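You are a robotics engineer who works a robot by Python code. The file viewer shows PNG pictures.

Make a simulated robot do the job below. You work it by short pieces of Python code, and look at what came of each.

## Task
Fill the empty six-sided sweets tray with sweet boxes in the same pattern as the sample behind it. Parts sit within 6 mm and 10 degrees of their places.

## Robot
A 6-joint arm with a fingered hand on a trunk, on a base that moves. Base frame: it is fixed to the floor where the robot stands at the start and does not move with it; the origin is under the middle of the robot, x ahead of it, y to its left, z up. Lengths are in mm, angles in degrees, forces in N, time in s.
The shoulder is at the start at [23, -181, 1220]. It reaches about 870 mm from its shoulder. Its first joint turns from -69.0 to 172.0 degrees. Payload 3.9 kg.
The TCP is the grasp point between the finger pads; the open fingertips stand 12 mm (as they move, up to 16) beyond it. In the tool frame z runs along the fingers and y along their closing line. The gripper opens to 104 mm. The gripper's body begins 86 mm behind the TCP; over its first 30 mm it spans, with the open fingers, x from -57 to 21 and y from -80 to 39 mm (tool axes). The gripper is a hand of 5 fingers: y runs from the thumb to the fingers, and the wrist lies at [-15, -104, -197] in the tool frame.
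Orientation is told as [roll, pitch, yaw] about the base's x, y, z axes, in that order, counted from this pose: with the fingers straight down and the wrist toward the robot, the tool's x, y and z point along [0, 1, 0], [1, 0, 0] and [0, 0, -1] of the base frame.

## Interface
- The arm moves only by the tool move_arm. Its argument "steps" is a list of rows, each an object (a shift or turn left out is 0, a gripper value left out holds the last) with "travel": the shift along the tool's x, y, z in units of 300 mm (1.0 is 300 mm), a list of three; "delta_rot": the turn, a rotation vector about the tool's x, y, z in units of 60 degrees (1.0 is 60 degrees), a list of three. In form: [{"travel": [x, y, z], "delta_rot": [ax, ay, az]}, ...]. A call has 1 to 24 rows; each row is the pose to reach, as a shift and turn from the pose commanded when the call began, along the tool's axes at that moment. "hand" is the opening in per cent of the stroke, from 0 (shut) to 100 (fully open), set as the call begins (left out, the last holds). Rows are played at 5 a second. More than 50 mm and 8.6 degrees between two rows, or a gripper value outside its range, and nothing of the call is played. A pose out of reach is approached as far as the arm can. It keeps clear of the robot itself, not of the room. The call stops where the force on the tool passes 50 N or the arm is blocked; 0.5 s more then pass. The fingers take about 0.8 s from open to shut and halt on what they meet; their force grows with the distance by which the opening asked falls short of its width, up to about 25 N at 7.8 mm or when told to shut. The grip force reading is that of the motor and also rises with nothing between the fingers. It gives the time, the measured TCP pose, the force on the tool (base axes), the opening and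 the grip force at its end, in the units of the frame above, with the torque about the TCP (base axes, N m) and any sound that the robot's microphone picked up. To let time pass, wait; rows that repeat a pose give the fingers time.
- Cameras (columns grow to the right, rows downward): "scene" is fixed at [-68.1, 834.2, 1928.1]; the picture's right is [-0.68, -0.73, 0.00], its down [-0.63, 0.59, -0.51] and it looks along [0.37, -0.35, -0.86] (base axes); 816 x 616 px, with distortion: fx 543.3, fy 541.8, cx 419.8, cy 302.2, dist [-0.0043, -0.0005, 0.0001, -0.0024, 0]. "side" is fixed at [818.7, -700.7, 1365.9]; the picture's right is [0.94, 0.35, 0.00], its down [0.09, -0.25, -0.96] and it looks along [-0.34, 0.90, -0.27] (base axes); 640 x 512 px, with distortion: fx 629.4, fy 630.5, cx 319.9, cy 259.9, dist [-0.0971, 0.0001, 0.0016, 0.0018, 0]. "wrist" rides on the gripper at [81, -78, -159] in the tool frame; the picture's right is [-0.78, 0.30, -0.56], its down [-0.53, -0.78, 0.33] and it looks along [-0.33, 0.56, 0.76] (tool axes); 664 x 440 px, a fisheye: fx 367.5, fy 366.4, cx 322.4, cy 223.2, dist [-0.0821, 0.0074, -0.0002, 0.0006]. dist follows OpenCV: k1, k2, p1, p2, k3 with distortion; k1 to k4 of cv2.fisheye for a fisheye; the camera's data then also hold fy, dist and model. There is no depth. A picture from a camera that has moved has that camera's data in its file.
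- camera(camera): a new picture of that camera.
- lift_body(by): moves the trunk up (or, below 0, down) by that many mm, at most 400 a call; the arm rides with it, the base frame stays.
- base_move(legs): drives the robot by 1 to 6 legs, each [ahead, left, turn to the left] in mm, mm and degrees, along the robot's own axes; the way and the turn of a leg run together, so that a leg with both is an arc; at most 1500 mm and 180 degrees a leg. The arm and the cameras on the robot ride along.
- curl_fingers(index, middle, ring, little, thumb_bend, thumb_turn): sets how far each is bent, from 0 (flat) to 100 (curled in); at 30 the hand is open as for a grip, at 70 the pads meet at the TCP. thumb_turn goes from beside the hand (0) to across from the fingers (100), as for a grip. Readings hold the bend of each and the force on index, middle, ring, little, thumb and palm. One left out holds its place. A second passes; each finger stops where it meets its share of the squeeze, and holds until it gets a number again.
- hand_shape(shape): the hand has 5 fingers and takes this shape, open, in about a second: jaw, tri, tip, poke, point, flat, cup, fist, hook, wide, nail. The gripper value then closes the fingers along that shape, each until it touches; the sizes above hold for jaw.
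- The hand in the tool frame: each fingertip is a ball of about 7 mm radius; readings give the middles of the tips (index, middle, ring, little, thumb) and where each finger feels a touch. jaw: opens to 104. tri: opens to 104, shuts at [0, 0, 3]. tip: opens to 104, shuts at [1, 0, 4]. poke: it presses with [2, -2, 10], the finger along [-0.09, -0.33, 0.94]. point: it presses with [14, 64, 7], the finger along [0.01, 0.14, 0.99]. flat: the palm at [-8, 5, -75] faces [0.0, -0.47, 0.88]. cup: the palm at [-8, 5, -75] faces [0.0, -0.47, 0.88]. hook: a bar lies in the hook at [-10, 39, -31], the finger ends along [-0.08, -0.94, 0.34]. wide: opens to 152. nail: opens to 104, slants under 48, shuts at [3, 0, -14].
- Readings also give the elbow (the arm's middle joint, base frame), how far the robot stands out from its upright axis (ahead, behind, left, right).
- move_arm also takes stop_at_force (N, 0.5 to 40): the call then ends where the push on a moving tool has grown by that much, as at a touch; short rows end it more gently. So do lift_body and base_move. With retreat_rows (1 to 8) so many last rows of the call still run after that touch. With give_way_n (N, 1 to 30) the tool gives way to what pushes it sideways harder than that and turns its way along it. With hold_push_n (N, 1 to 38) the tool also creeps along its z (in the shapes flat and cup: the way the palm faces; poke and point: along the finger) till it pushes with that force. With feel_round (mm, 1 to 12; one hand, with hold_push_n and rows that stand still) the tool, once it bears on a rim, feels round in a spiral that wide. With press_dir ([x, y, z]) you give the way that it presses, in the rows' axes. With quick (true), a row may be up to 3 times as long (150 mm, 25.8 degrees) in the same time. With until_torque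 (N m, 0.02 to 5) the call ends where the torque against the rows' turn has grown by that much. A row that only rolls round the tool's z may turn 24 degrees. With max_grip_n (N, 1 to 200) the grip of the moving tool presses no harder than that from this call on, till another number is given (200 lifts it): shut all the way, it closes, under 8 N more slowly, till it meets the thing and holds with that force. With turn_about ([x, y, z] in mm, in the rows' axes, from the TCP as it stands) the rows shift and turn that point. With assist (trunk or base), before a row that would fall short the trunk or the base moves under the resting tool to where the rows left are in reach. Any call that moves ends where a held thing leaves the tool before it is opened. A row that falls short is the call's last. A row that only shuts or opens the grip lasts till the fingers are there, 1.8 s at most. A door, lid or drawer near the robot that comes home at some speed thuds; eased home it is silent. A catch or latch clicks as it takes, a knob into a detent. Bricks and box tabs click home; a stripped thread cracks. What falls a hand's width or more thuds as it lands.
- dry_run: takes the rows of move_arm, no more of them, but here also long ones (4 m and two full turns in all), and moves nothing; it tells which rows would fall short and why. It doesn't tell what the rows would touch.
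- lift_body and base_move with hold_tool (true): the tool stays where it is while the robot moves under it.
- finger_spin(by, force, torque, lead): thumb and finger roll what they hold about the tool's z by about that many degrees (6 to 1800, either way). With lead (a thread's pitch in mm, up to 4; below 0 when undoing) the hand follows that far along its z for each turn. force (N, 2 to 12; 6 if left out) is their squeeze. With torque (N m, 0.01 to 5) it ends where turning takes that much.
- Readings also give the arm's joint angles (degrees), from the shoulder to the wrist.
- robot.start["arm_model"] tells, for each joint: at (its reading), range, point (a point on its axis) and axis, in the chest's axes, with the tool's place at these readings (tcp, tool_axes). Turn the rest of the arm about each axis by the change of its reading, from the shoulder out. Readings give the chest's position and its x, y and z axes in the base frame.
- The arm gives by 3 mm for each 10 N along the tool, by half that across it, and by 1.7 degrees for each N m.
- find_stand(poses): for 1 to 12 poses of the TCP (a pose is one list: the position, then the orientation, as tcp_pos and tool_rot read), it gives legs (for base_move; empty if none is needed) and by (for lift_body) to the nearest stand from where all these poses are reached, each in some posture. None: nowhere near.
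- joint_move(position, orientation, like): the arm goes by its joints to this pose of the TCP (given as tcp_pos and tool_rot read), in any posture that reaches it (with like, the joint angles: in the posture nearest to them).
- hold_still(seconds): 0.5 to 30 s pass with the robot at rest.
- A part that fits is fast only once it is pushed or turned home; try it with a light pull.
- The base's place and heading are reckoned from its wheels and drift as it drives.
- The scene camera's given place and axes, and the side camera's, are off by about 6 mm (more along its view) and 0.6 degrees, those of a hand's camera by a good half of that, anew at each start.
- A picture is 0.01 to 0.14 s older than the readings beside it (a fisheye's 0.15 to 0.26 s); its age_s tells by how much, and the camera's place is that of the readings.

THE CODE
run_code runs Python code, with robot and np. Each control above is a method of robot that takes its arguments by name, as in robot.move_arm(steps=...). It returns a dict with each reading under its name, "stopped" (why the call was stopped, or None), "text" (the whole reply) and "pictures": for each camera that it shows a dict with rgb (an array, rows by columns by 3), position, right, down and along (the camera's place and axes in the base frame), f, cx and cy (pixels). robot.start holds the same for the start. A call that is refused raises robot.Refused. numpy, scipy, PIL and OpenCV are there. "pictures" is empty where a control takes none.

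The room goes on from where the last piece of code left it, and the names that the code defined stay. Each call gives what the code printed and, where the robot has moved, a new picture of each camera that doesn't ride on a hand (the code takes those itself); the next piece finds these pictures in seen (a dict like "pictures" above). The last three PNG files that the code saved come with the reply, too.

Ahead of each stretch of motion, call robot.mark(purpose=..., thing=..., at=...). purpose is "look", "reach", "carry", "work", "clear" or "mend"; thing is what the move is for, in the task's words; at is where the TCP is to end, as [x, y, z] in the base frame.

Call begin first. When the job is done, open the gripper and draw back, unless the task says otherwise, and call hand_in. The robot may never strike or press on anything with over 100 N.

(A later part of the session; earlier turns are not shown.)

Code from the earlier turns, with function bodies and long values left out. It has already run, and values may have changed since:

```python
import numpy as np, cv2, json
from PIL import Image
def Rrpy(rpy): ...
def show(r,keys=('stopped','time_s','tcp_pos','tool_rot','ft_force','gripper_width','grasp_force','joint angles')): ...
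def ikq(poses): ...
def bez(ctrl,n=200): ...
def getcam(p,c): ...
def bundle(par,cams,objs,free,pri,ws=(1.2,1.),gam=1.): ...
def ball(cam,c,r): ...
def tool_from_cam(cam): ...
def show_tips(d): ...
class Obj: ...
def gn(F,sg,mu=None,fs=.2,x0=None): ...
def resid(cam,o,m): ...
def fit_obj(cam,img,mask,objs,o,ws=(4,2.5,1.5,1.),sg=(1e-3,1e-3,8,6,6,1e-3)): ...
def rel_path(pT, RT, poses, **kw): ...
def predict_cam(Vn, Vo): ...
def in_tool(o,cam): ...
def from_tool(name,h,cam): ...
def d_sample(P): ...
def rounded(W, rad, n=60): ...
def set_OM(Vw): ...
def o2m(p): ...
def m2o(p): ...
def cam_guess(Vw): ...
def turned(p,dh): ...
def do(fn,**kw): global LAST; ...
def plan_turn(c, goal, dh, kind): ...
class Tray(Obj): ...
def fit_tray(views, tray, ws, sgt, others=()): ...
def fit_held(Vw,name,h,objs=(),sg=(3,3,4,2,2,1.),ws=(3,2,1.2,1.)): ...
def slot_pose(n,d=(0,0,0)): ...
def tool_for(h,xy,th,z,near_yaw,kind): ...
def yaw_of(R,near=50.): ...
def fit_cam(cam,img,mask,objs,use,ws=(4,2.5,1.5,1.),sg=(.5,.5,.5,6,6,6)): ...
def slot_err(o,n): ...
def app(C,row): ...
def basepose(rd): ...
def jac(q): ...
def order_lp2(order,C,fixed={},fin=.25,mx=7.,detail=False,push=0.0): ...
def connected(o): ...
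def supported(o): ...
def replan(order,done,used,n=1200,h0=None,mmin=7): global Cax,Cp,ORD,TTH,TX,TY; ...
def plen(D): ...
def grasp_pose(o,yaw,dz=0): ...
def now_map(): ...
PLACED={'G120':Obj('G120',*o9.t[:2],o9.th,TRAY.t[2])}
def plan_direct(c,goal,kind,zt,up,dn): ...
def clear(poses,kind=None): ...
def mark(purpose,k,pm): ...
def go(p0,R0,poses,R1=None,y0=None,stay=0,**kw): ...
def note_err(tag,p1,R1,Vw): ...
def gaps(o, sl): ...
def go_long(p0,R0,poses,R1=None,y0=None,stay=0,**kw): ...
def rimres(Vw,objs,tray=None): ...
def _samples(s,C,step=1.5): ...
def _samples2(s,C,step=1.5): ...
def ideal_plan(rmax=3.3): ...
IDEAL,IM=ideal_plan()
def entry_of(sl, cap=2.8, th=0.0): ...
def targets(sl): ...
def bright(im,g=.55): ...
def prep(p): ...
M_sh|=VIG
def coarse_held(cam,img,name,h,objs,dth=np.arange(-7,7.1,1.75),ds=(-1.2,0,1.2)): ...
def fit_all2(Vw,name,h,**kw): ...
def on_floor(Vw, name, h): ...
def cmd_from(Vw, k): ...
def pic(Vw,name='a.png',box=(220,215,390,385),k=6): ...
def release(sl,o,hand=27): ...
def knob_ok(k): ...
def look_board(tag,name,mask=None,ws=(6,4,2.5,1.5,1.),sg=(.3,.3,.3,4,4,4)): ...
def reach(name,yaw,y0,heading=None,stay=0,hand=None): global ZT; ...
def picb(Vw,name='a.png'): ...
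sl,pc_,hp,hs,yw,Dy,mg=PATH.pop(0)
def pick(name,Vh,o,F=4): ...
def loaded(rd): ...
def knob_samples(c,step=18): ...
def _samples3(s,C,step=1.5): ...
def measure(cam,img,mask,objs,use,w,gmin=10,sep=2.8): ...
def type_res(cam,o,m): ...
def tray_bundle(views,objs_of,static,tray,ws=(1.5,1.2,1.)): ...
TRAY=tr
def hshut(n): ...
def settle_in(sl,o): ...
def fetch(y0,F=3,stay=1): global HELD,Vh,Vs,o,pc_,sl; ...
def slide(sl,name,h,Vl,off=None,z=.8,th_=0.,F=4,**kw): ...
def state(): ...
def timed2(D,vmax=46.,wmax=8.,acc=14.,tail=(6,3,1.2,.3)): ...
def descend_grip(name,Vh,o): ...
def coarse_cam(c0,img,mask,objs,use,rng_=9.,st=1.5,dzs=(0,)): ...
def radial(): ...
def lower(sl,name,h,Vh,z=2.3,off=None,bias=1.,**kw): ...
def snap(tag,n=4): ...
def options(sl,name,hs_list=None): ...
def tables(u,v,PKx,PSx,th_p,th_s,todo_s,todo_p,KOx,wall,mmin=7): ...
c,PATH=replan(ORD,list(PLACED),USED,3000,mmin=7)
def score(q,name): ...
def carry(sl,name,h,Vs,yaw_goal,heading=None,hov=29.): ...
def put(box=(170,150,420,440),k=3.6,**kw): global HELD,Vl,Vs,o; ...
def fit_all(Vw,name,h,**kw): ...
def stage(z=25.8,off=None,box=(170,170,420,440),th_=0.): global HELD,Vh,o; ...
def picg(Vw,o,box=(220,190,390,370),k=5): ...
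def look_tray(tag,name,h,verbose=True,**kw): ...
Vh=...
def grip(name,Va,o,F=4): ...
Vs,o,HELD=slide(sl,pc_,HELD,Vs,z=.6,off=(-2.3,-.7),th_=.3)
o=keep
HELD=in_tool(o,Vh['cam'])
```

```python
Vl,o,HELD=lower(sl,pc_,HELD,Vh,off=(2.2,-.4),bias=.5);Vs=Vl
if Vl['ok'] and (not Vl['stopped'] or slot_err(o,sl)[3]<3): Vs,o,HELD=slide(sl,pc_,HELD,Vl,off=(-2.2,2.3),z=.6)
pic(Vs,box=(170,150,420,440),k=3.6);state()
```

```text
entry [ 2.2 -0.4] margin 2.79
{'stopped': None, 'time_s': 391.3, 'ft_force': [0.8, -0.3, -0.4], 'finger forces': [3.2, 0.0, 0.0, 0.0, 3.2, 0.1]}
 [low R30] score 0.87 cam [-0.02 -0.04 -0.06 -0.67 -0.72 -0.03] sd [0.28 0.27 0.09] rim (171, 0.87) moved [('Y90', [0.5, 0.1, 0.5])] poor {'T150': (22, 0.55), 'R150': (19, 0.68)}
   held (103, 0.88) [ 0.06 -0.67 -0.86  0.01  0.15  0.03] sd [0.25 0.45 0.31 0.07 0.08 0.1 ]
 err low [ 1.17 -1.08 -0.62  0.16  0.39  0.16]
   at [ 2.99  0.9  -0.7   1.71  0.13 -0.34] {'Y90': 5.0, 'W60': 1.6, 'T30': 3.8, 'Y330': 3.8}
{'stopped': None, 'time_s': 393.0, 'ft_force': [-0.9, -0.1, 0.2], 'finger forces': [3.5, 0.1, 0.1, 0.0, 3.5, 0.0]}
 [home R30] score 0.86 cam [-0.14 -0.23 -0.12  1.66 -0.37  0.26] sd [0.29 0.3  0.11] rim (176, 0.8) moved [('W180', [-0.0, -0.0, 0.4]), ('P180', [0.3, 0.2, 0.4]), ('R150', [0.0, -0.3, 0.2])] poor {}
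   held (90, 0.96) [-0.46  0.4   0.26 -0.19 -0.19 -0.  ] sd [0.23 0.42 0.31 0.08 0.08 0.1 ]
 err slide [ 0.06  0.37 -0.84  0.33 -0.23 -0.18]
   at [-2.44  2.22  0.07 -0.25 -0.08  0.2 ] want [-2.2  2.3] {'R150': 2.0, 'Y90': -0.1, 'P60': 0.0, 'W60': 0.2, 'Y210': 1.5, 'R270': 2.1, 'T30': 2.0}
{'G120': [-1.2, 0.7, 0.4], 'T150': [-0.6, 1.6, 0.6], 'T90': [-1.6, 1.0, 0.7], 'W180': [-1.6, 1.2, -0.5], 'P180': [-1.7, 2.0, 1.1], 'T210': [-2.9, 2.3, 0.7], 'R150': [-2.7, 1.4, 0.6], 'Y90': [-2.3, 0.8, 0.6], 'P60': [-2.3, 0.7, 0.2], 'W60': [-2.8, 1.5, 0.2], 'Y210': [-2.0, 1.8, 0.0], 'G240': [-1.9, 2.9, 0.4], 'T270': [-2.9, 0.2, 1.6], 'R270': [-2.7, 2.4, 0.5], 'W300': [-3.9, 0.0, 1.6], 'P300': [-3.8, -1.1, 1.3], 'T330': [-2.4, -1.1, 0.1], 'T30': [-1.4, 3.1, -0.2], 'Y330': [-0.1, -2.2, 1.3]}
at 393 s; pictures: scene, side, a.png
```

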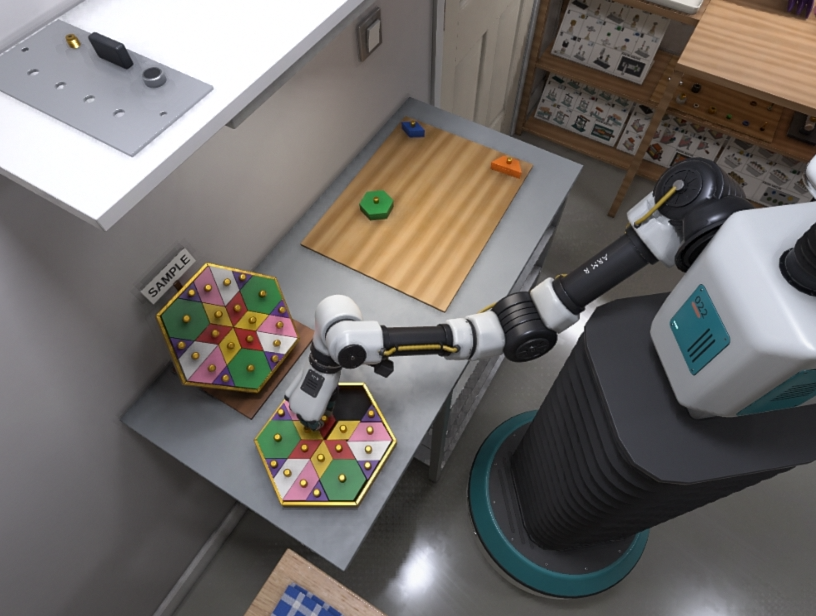

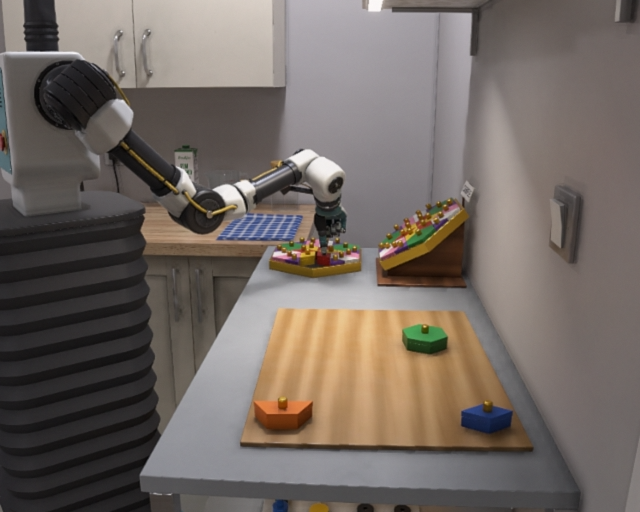

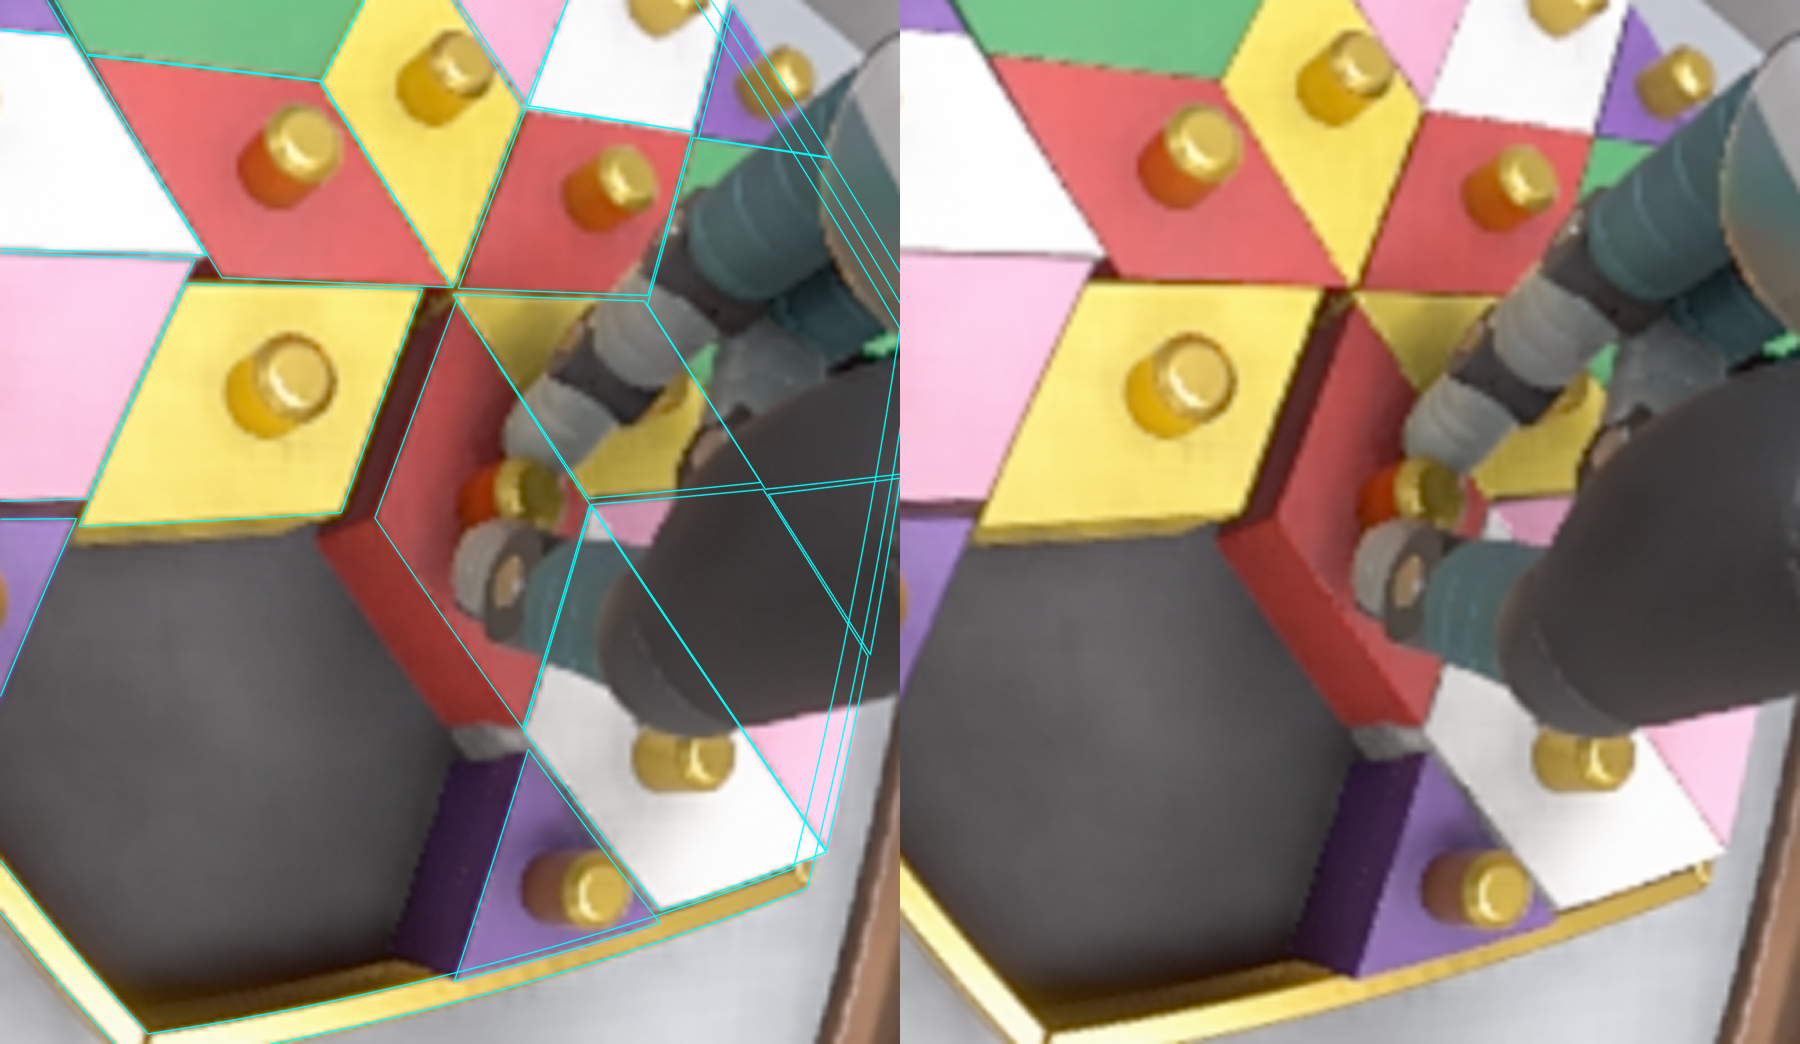

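```python
settle_in(sl,o);IDEAL['G0']=np.array([-.8,.3]);print(PATH[0]);carry.__defaults__=(None,40.);fetch(Vs['yaw'])
```

```text
('G0', 'G2', np.float64(56.0), np.float64(56.0), np.float64(65.0), np.float64(52.0), np.float64(13.0))
== G0 G2 56.0 56.0 65.0 52.0
{'stopped': None, 'time_s': 398.9, 'robot x, y, heading': [-126.8, 273.5, 55.7], 'joint angles': [16.8, 57.8, 0.0, 69.8, 71.6, -62.6, -29.8]}
 [hover G2] cam [ 0.26 -0.62  0.29 -2.08 -0.33  1.1 ] [0.53 0.73 0.22] 0.92 0 box 202 0.92 [ 0.05 -0.   -0.01]
 err hover [ 1.09  2.03  1.31 -0.45 -0.59  0.06]
{'stopped': None, 'time_s': 400.3, 'ft_force': [-0.5, -0.3, 0.4]}
 [at G2] cam [ 0.14 -0.32  0.18 -0.65 -1.18 -1.43] [0.43 0.56 0.29] 0.93 0 box 161 0.93 [0.07 0.   0.01]
 err down [ 0.03 -1.08  1.    0.01  0.01 -0.04]
 rest (tool axes) [0.49 0.98 1.3 ] 
None 401.4 10.5 [3.9, 0.0, 0.0, 0.0, 4.0, 0.0] [[0.7, 5.7, 3.6], None, None, None, [1.3, -7.3, 3.6]] [0.6, 0.1, -0.7]
 [shut G2] cam [-0.08 -0.1   0.53 -0.73 -0.68 -0.35] [0.43 0.54 0.3 ] 0.96 0 box 150 0.98 [-0.32 -0.   -0.01]
 err shut [-0.05  0.56  0.31 -0.04  0.06  0.42]
 in tool [ 0.37 -0.37 40.01] by reading 38.4
 targets {'final': array([-0.8,  0.3]), 'entry': array([-0.7,  0.5]), 'margin': np.float64(1.3)}
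{'stopped': None, 'time_s': 405.4, 'finger forces': [4.4, 0.1, 0.0, 0.0, 4.5, 0.0], 'joint angles': [36.7, -3.3, 0.0, 84.3, 29.4, -98.8, -49.1]}
 [hover G0] score 0.89 cam [-0.12 -0.28 -0.22 -0.37 -0.85  0.13] sd [0.44 0.51 0.18] rim (252, 0.93) moved [('R30', [0.1, 0.1, -0.5])] poor {'T210': (30, 0.63)}
   held (129, 0.94) [-0.65  0.87 -0.81  0.07 -0.02  0.03] sd [0.19 0.2  0.16 0.05 0.1  0.18]
 err hover [ 0.63  1.91  6.54  0.74  0.48 -0.24]
   at [-2.75  1.12 -1.07 46.58  0.49  1.26] {'rim30': array([2.3, 3.1]), 'rim330': array([3.7, 4.5]), 'W60': 1.6, 'P300': 3.8, 'T330': 3.2, 'T30': 2.6, 'Y330': -0.1, 'R30': 0.5}
at 405 s; pictures: scene, side, a.png
```

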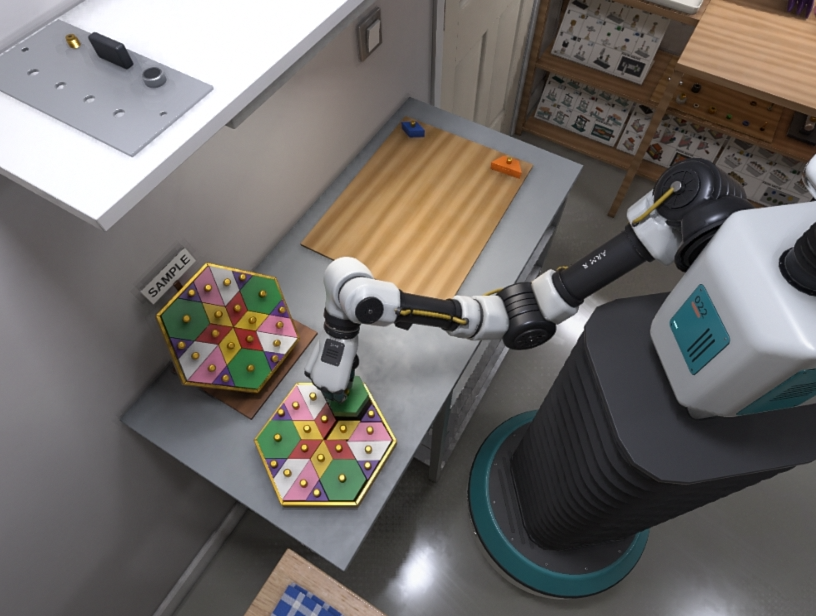

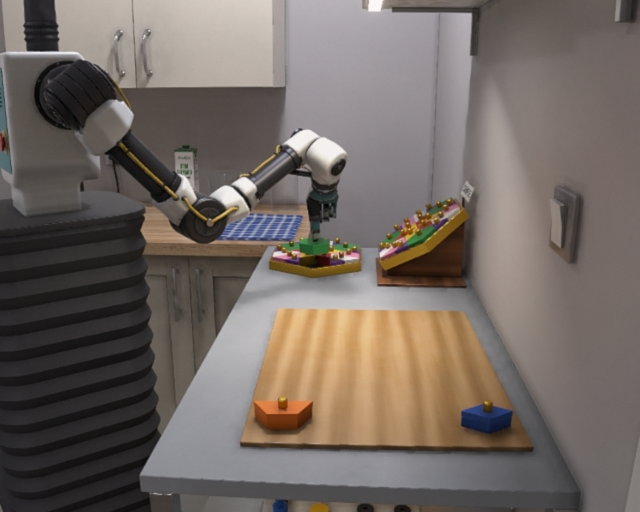

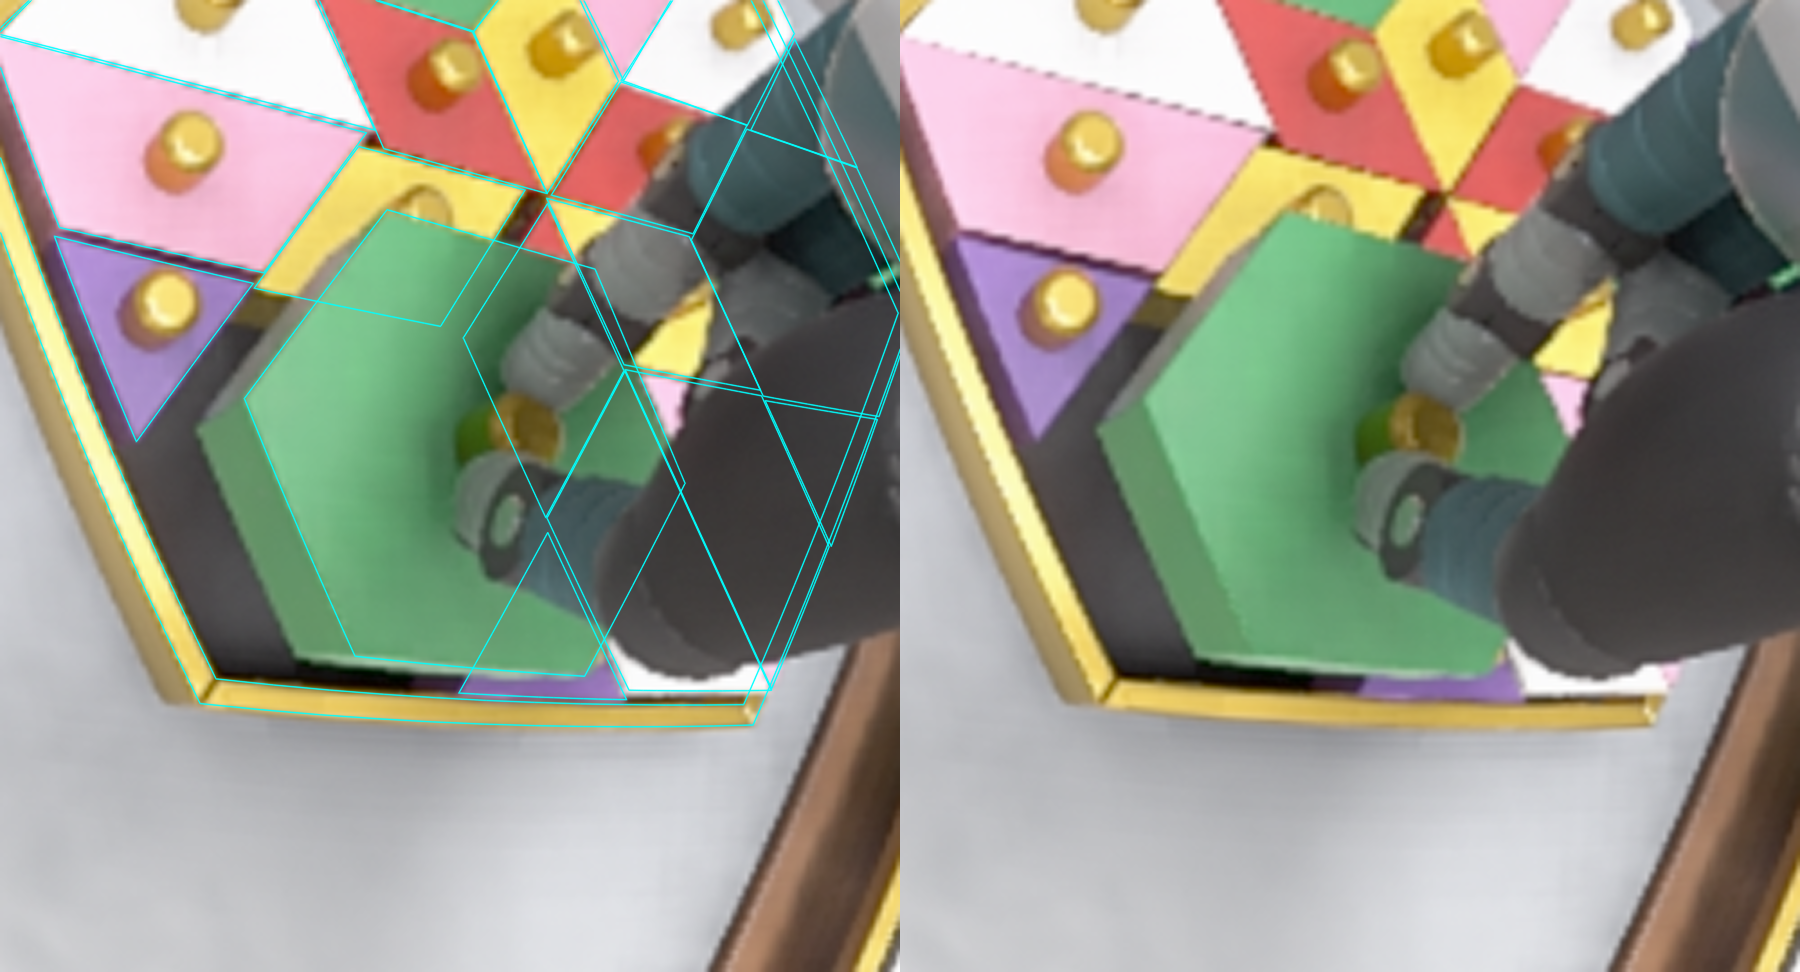

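```python
o2,inf=fit_obj(Vh['cam'],prep(Vh['pic']),M_sh,[TRAY]+list(PLACED.values()),o,ws=(2.5,2,1.2,1.),sg=(3,3,5,2,2,1.));print(inf,in_tool(o2,Vh['cam'])[0],HELD[0])
o=o2;Vh['held']=o;HELD=in_tool(o,Vh['cam'])
stage(z=26.5,off=(1.2,1.0))
```

```text
{'n': 128, 'inl': 0.93, 'med': 0.13, 'd': array([-0.01, -0.03,  0.01, -0.  , -0.11,  0.25]), 'sd': array([0.2 , 0.21, 0.16, 0.05, 0.2 , 0.4 ])} [ 0.81195767 -0.59207391 39.72840966] [ 0.76280387 -0.48640193 39.97663838]
 entry [1.2 1. ] margin 1.35
{'stopped': None, 'time_s': 407.0, 'ft_force': [-0.7, 0.3, -0.6], 'finger forces': [4.3, 0.0, 0.0, 0.0, 4.4, 0.0]}
 [stage G0] score 0.92 cam [-0.07 -0.23 -0.08  0.98  1.8  -0.24] sd [0.39 0.42 0.2 ] rim (214, 0.98) moved [] poor {'Y210': (16, 0.69)}
   held (137, 0.93) [-0.02 -0.08  0.15 -0.08 -0.01  0.02] sd [0.18 0.2  0.17 0.05 0.06 0.1 ]
 err stage [ 0.37 -0.68 -0.57 -0.25 -0.03 -0.15]
   at [ 2.14  1.08 -0.   25.95 -0.29 -0.03] {'rim30': array([-1.3, -1.3]), 'rim330': array([-0.2, -0.2]), 'T330': 3.2, 'T30': 3.1, 'Y330': 4.2}
at 407 s; pictures: scene, side, a.png
```

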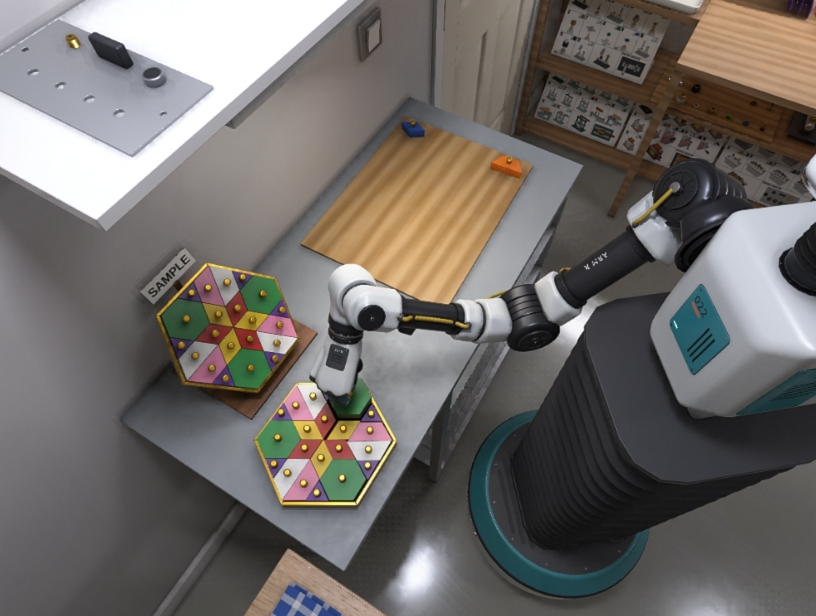

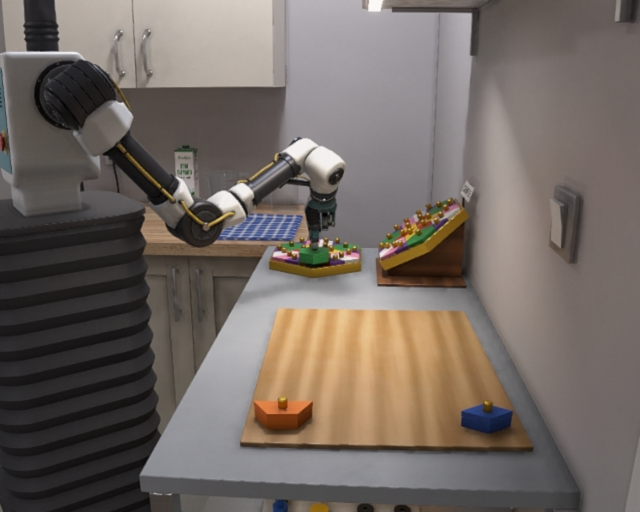

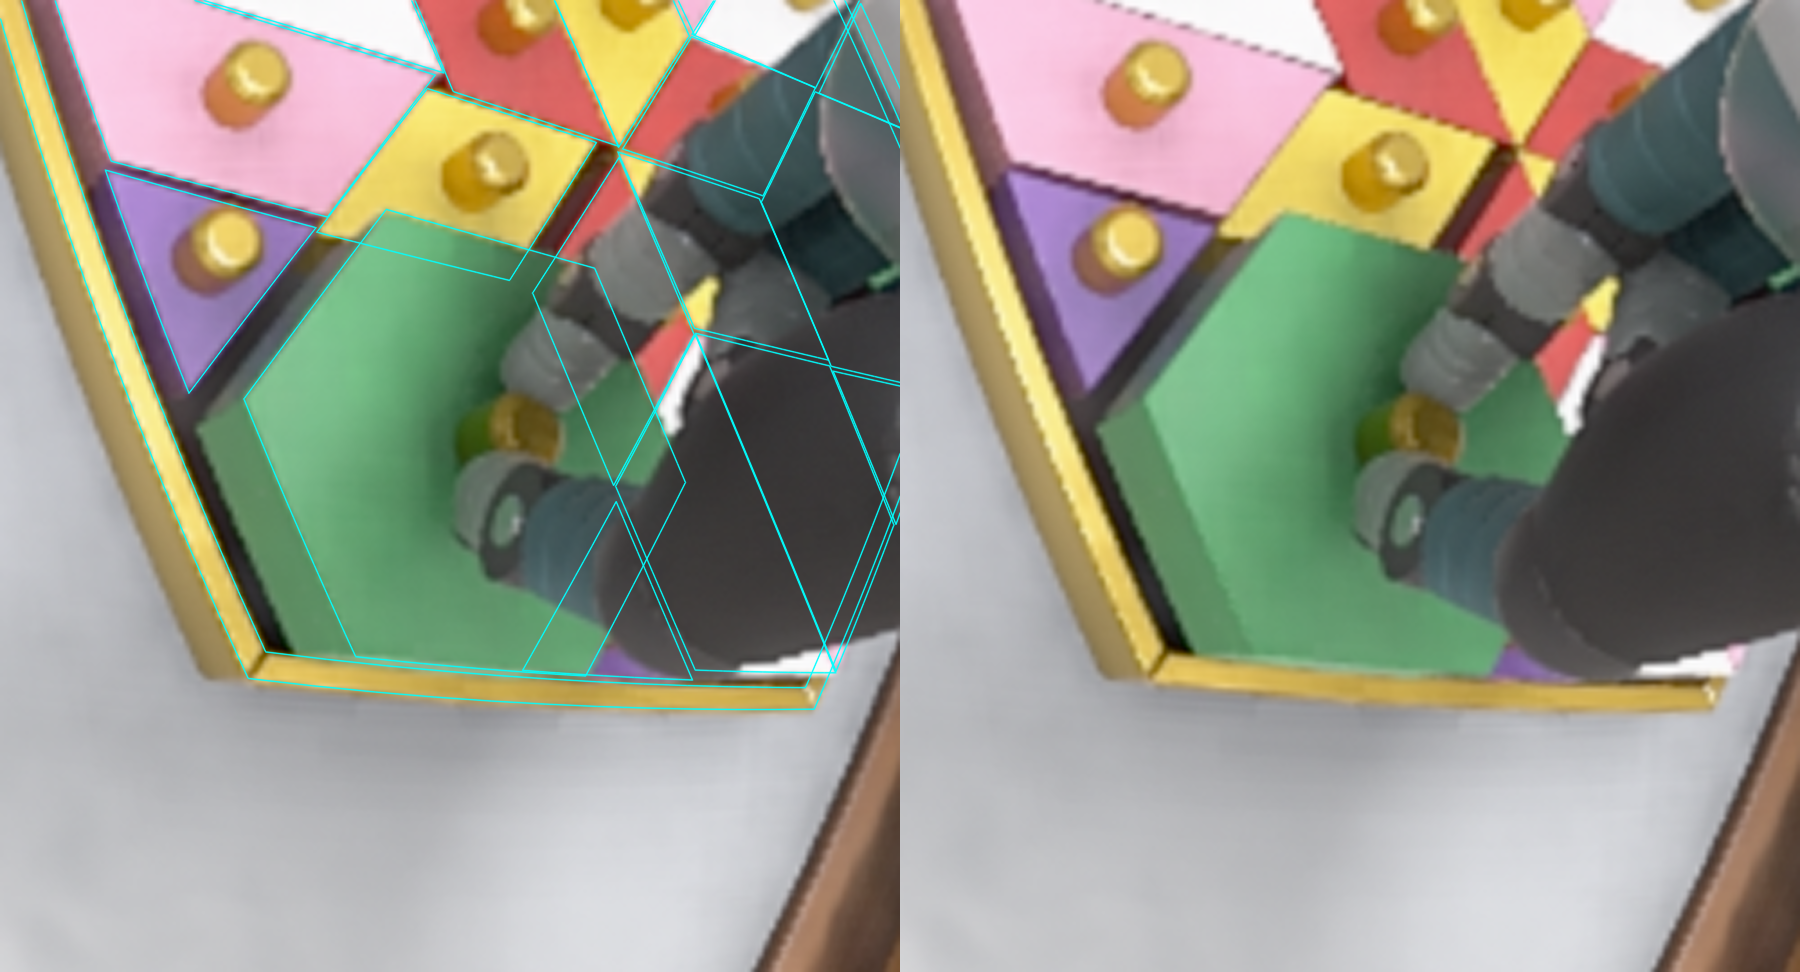

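```python
def path_to(wps,F=3.5,tag='in',box=(170,170,420,440)):
    global Vh,o,HELD
    pT,RT=tool_from_cam(Vh['cam']);P=[]
    for dx,dy,z in wps:
        xy,th=slot_pose(sl,[dx,dy,0]);p1,R1,y1=tool_for(HELD,xy,th,TRAY.t[2]+z,Vh['yaw'],sl[0]);P.append(np.r_[p1,y1])
    mark('carry',pc_,p1-[0,0,max(z-.6,0)]);r=go(pT,RT,np.array(P),R1,blend=.4,stop_at_force=F);show(r,('stopped','time_s','ft_force','finger forces'))
    Vh,o,HELD=look_tray(tag+' '+sl,pc_,HELD,sgh=(1.5,1.5,3,1,1,.1));note_err(tag,p1,R1,Vh);Vh['yaw']=y1;Vh['stopped']=r['stopped'];print('   at',slot_err(o,sl),gaps(o,sl));pic(Vh,box=box,k=3.6)
path_to([(1.5,1.,23.5),(.3,.7,21.3),(-1.2,.3,20.),(-1.7,.2,19.5),(-1.8,.2,19.4)])
```

```text
{'stopped': None, 'time_s': 408.3, 'ft_force': [-0.9, -0.3, -1.5], 'finger forces': [4.4, 0.1, 0.0, 0.0, 4.4, 0.0]}
 [in G0] score 0.90 cam [-0.17 -0.22  0.    0.49 -3.22 -2.42] sd [0.34 0.39 0.16] rim (249, 0.94) moved [('R30', [0.2, 0.4, -0.8])] poor {'Y210': (18, 0.67)}
   held (146, 0.92) [ 0.03  0.04  0.06 -0.07 -0.    0.02] sd [0.16 0.2  0.17 0.05 0.06 0.1 ]
 err in [ 0.23 -1.07 -0.36 -0.32 -0.15  0.02]
   at [-0.5   0.06  0.08 19.06 -0.31 -0.02] {'rim30': array([1.5, 1.6]), 'rim330': array([1.6, 1.6]), 'W60': 3.7, 'P300': 4.9, 'T330': 2.2, 'T30': 4.1, 'Y330': 1.6, 'R30': 2.7}
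at 408 s; pictures: scene, side, a.png
```

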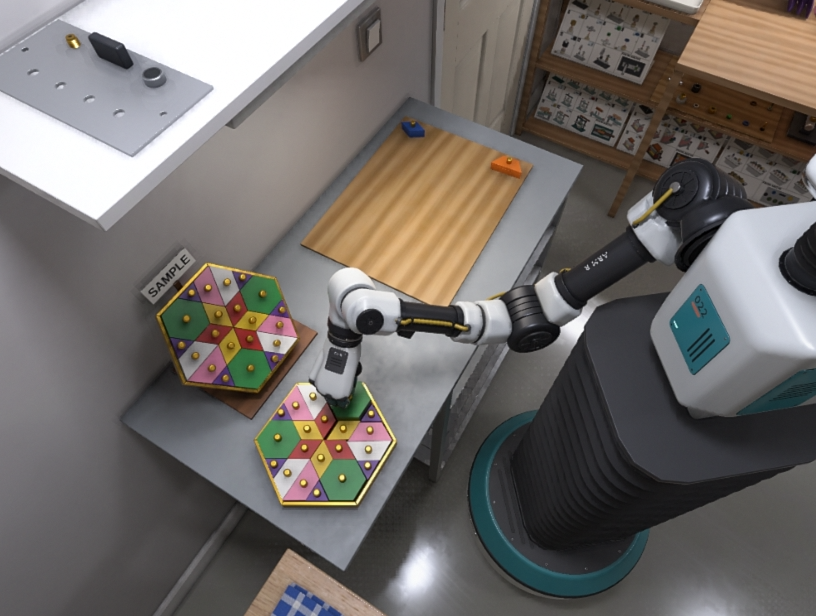

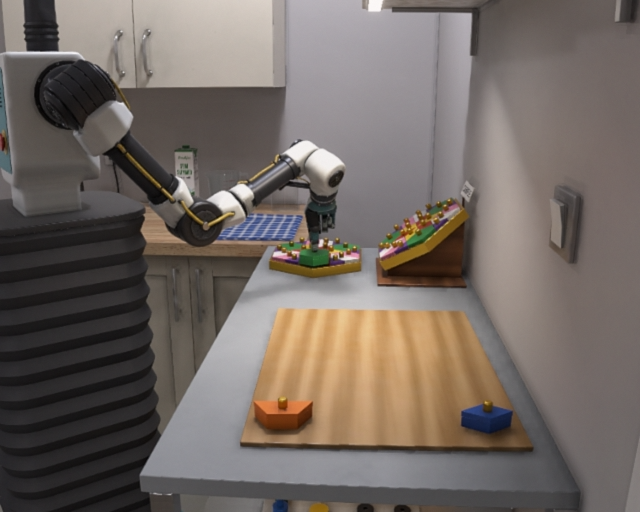

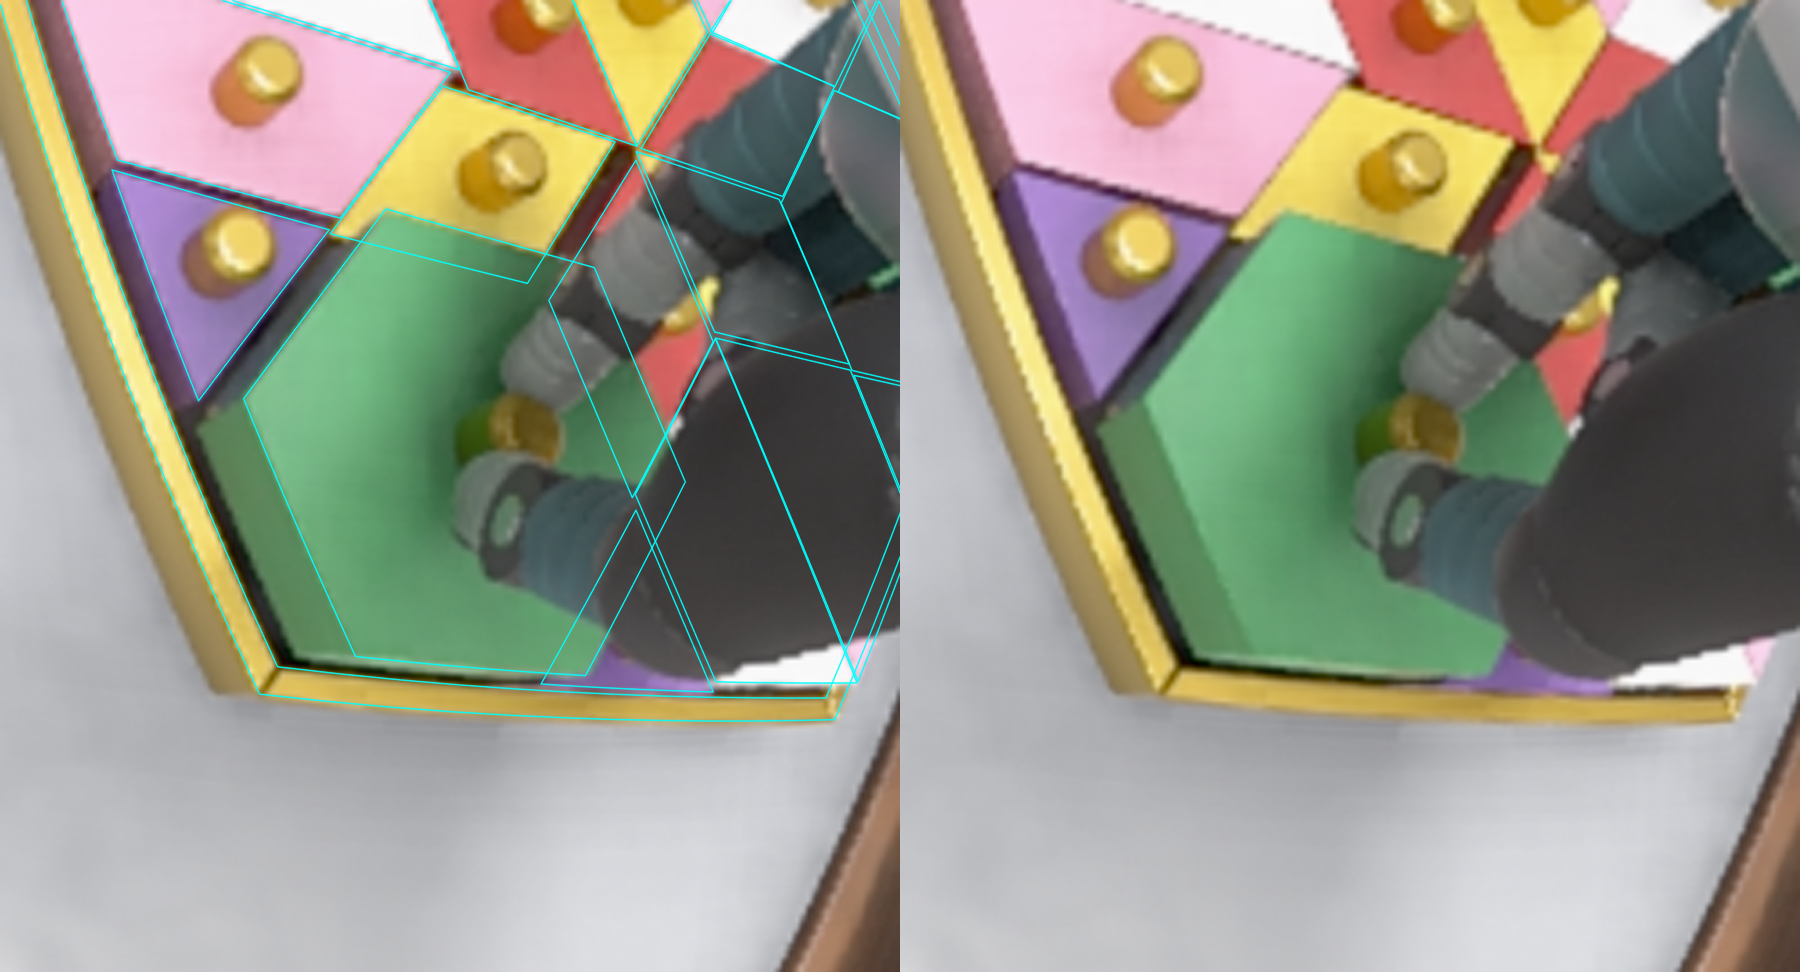

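```python
path_to([(-1.1,.1,17.),(-1.2,.1,13.5),(-1.2,.1,9.),(-1.,.1,5.),(-.9,.1,2.2),(-.9,.1,.9),(-.9,.1,.4)],tag='home');state()
```

```text
{'stopped': None, 'time_s': 409.9, 'ft_force': [-0.1, -0.2, -0.7], 'finger forces': [4.4, 0.0, 0.0, 0.0, 4.4, 0.0]}
 [home G0] score 0.90 cam [-0.09 -0.05  0.02 -1.2   1.73 -0.29] sd [0.29 0.35 0.15] rim (248, 0.94) moved [] poor {'T210': (30, 0.6), 'Y210': (18, 0.67)}
   held (93, 0.91) [ 1.14 -0.27  0.14 -0.06  0.4   0.01] sd [0.19 0.3  0.22 0.05 0.09 0.1 ]
 err home [0.44 1.31 0.43 0.37 0.01 0.13]
   at [-3.09  1.28  0.28  0.84  1.38 -0.68] {'rim30': array([2.8, 3. ]), 'rim330': array([4. , 4.2]), 'W60': 1.5, 'P300': 3.6, 'T330': 3.3, 'T30': 3.0, 'Y330': 0.2, 'R30': 0.1}
{'G120': [-1.2, 0.7, 0.4], 'T150': [-0.6, 1.6, 0.6], 'T90': [-1.6, 1.0, 0.7], 'W180': [-1.6, 1.7, -0.6], 'P180': [-1.9, 2.0, 1.0], 'T210': [-2.9, 2.5, 0.5], 'R150': [-2.7, 1.5, 0.6], 'Y90': [-2.3, 0.8, 0.6], 'P60': [-2.3, 0.7, 0.9], 'W60': [-2.8, 1.5, 0.2], 'Y210': [-2.0, 1.9, 0.0], 'G240': [-1.8, 3.0, 0.6], 'T270': [-3.0, 0.2, 1.5], 'R270': [-2.9, 2.5, 0.4], 'W300': [-4.0, 0.1, 2.0], 'P300': [-3.8, -0.9, 1.3], 'T330': [-2.3, -1.1, 0.1], 'T30': [-1.4, 3.2, -0.1], 'Y330': [-0.3, -2.2, 1.0], 'R30': [-1.1, 2.3, 0.1]}
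at 410 s; pictures: scene, side, a.png
```

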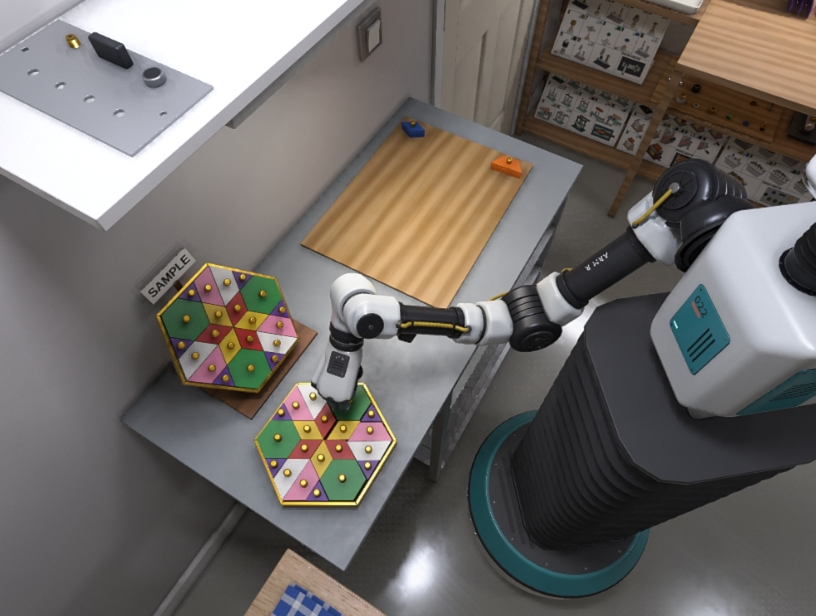

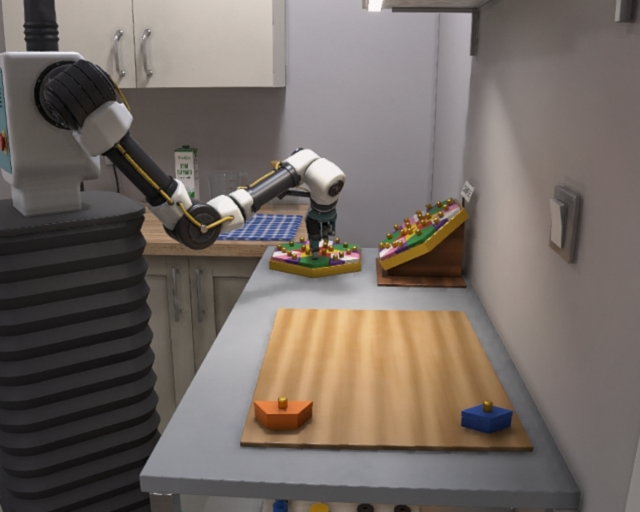

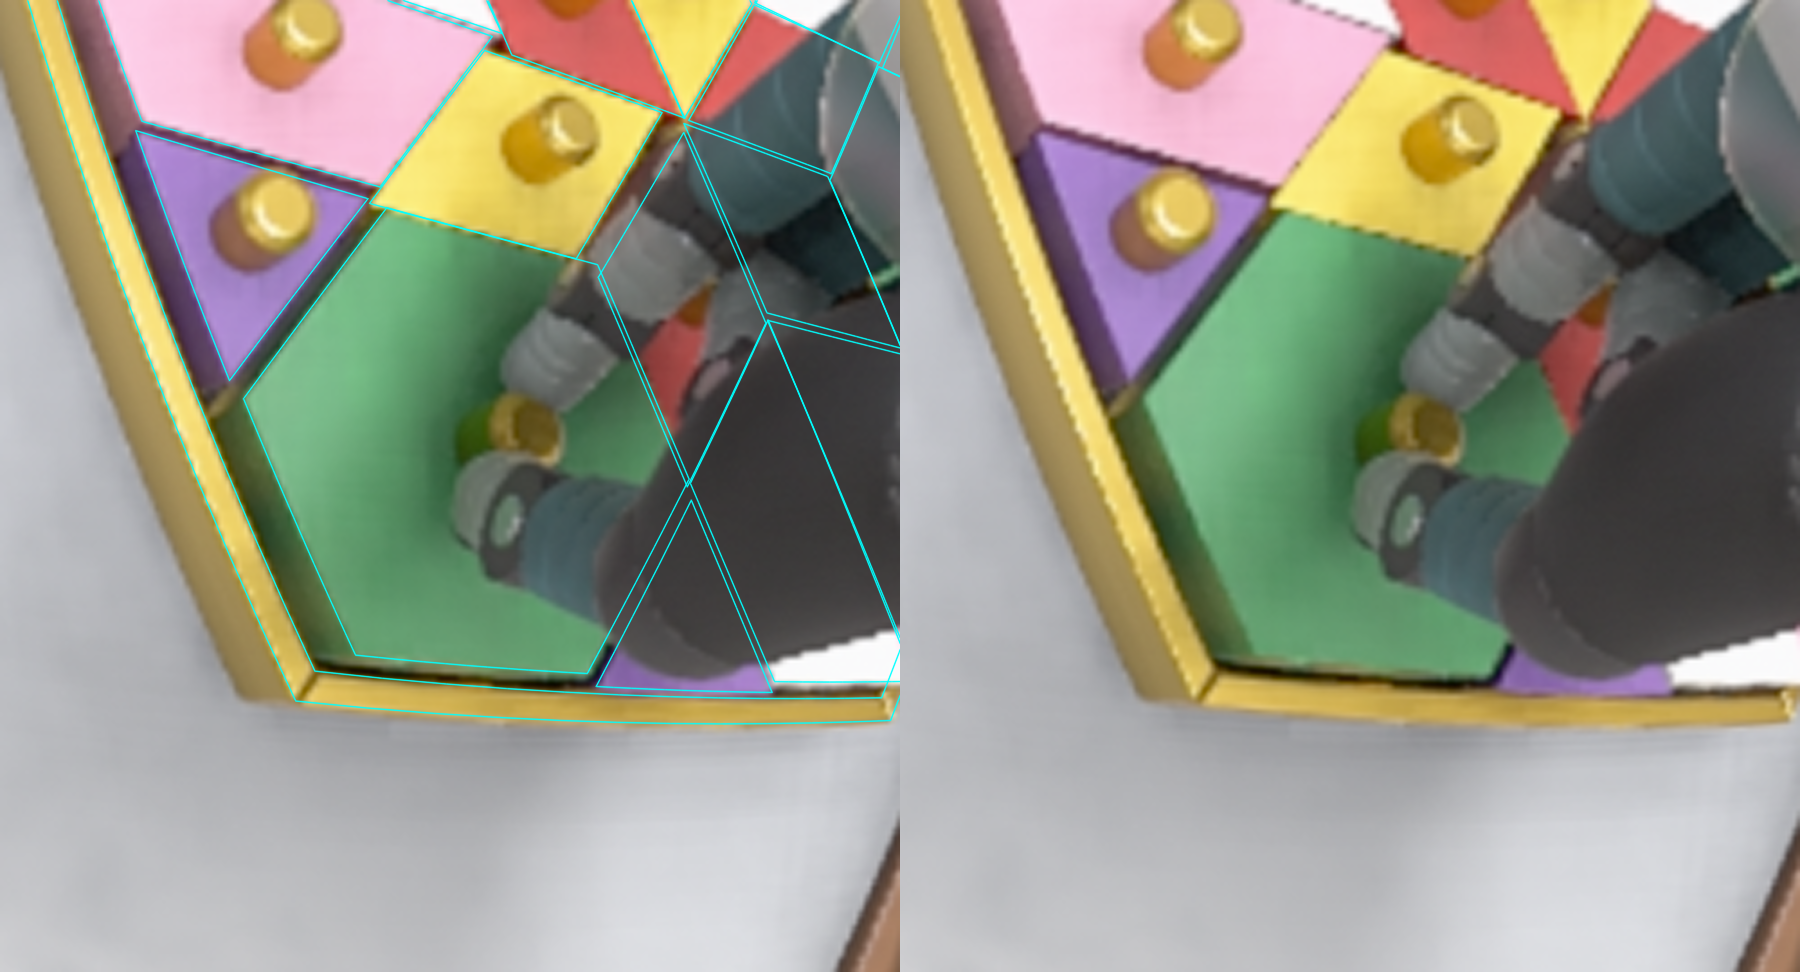

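```python
settle_in(sl,o);pT,RT=now_map();y0=yaw_of(RT,Vh['yaw']);c=np.r_[pT,y0]
ex=TRAY.R[:,0];ey=TRAY.R[:,1];g=c+np.r_[150*ex[:2]-20*ey[:2],130,-12]
P1=np.array([c+[0,0,z,0] for z in (5,18,38,55)]);a=P1[-1]
P2=timed2(bez([a,a+[0,0,50,0],g-np.r_[60*ex[:2],0,0],g]),tail=(8,2))
print(ikq(m2o(np.vstack([P1,P2])))[1].round(),clear(np.vstack([P1,P2])).round())
assert clear(P2).min()>30
mark('clear','G0',g[:3])
r=go(pT,RT,P1,y0=y0,stay=1,hand=27);show(r,('stopped','time_s','ft_force','finger forces','gripper_width'))
r=go(a[:3],Rrpy([0,0,y0]),P2,y0=y0,hand=100);show(r,('stopped','time_s','ft_force','finger forces','gripper_width','tcp_pos'))
Vf=snap('final',8);Image.fromarray(cv2.resize(bright(Vf['pic']['rgbf'],.8),None,fx=2.4,fy=2.4,interpolation=cv2.INTER_CUBIC)).save('a.png')
```

```text
[13. 13. 13. 13. 11.  8.  5.  3.  3.  4.  6.  7.  7.] [ 99. 104. 115. 126. 134. 149. 166. 178. 186. 194. 198. 200. 201.]
{'stopped': None, 'time_s': 412.2, 'ft_force': [0.7, -0.2, -0.6], 'finger forces': [0.0, 0.0, 0.0, 0.1, 0.0, 0.1], 'gripper_width': 27.1}
{'stopped': None, 'time_s': 414.5, 'ft_force': [-0.2, -0.1, -0.3], 'finger forces': [0.0, 0.0, 0.0, 0.0, 0.0, 0.0], 'gripper_width': 104.0, 'tcp_pos': [307.1, 534.0, 1087.1]}
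at 414 s; pictures: scene, side, a.png
```

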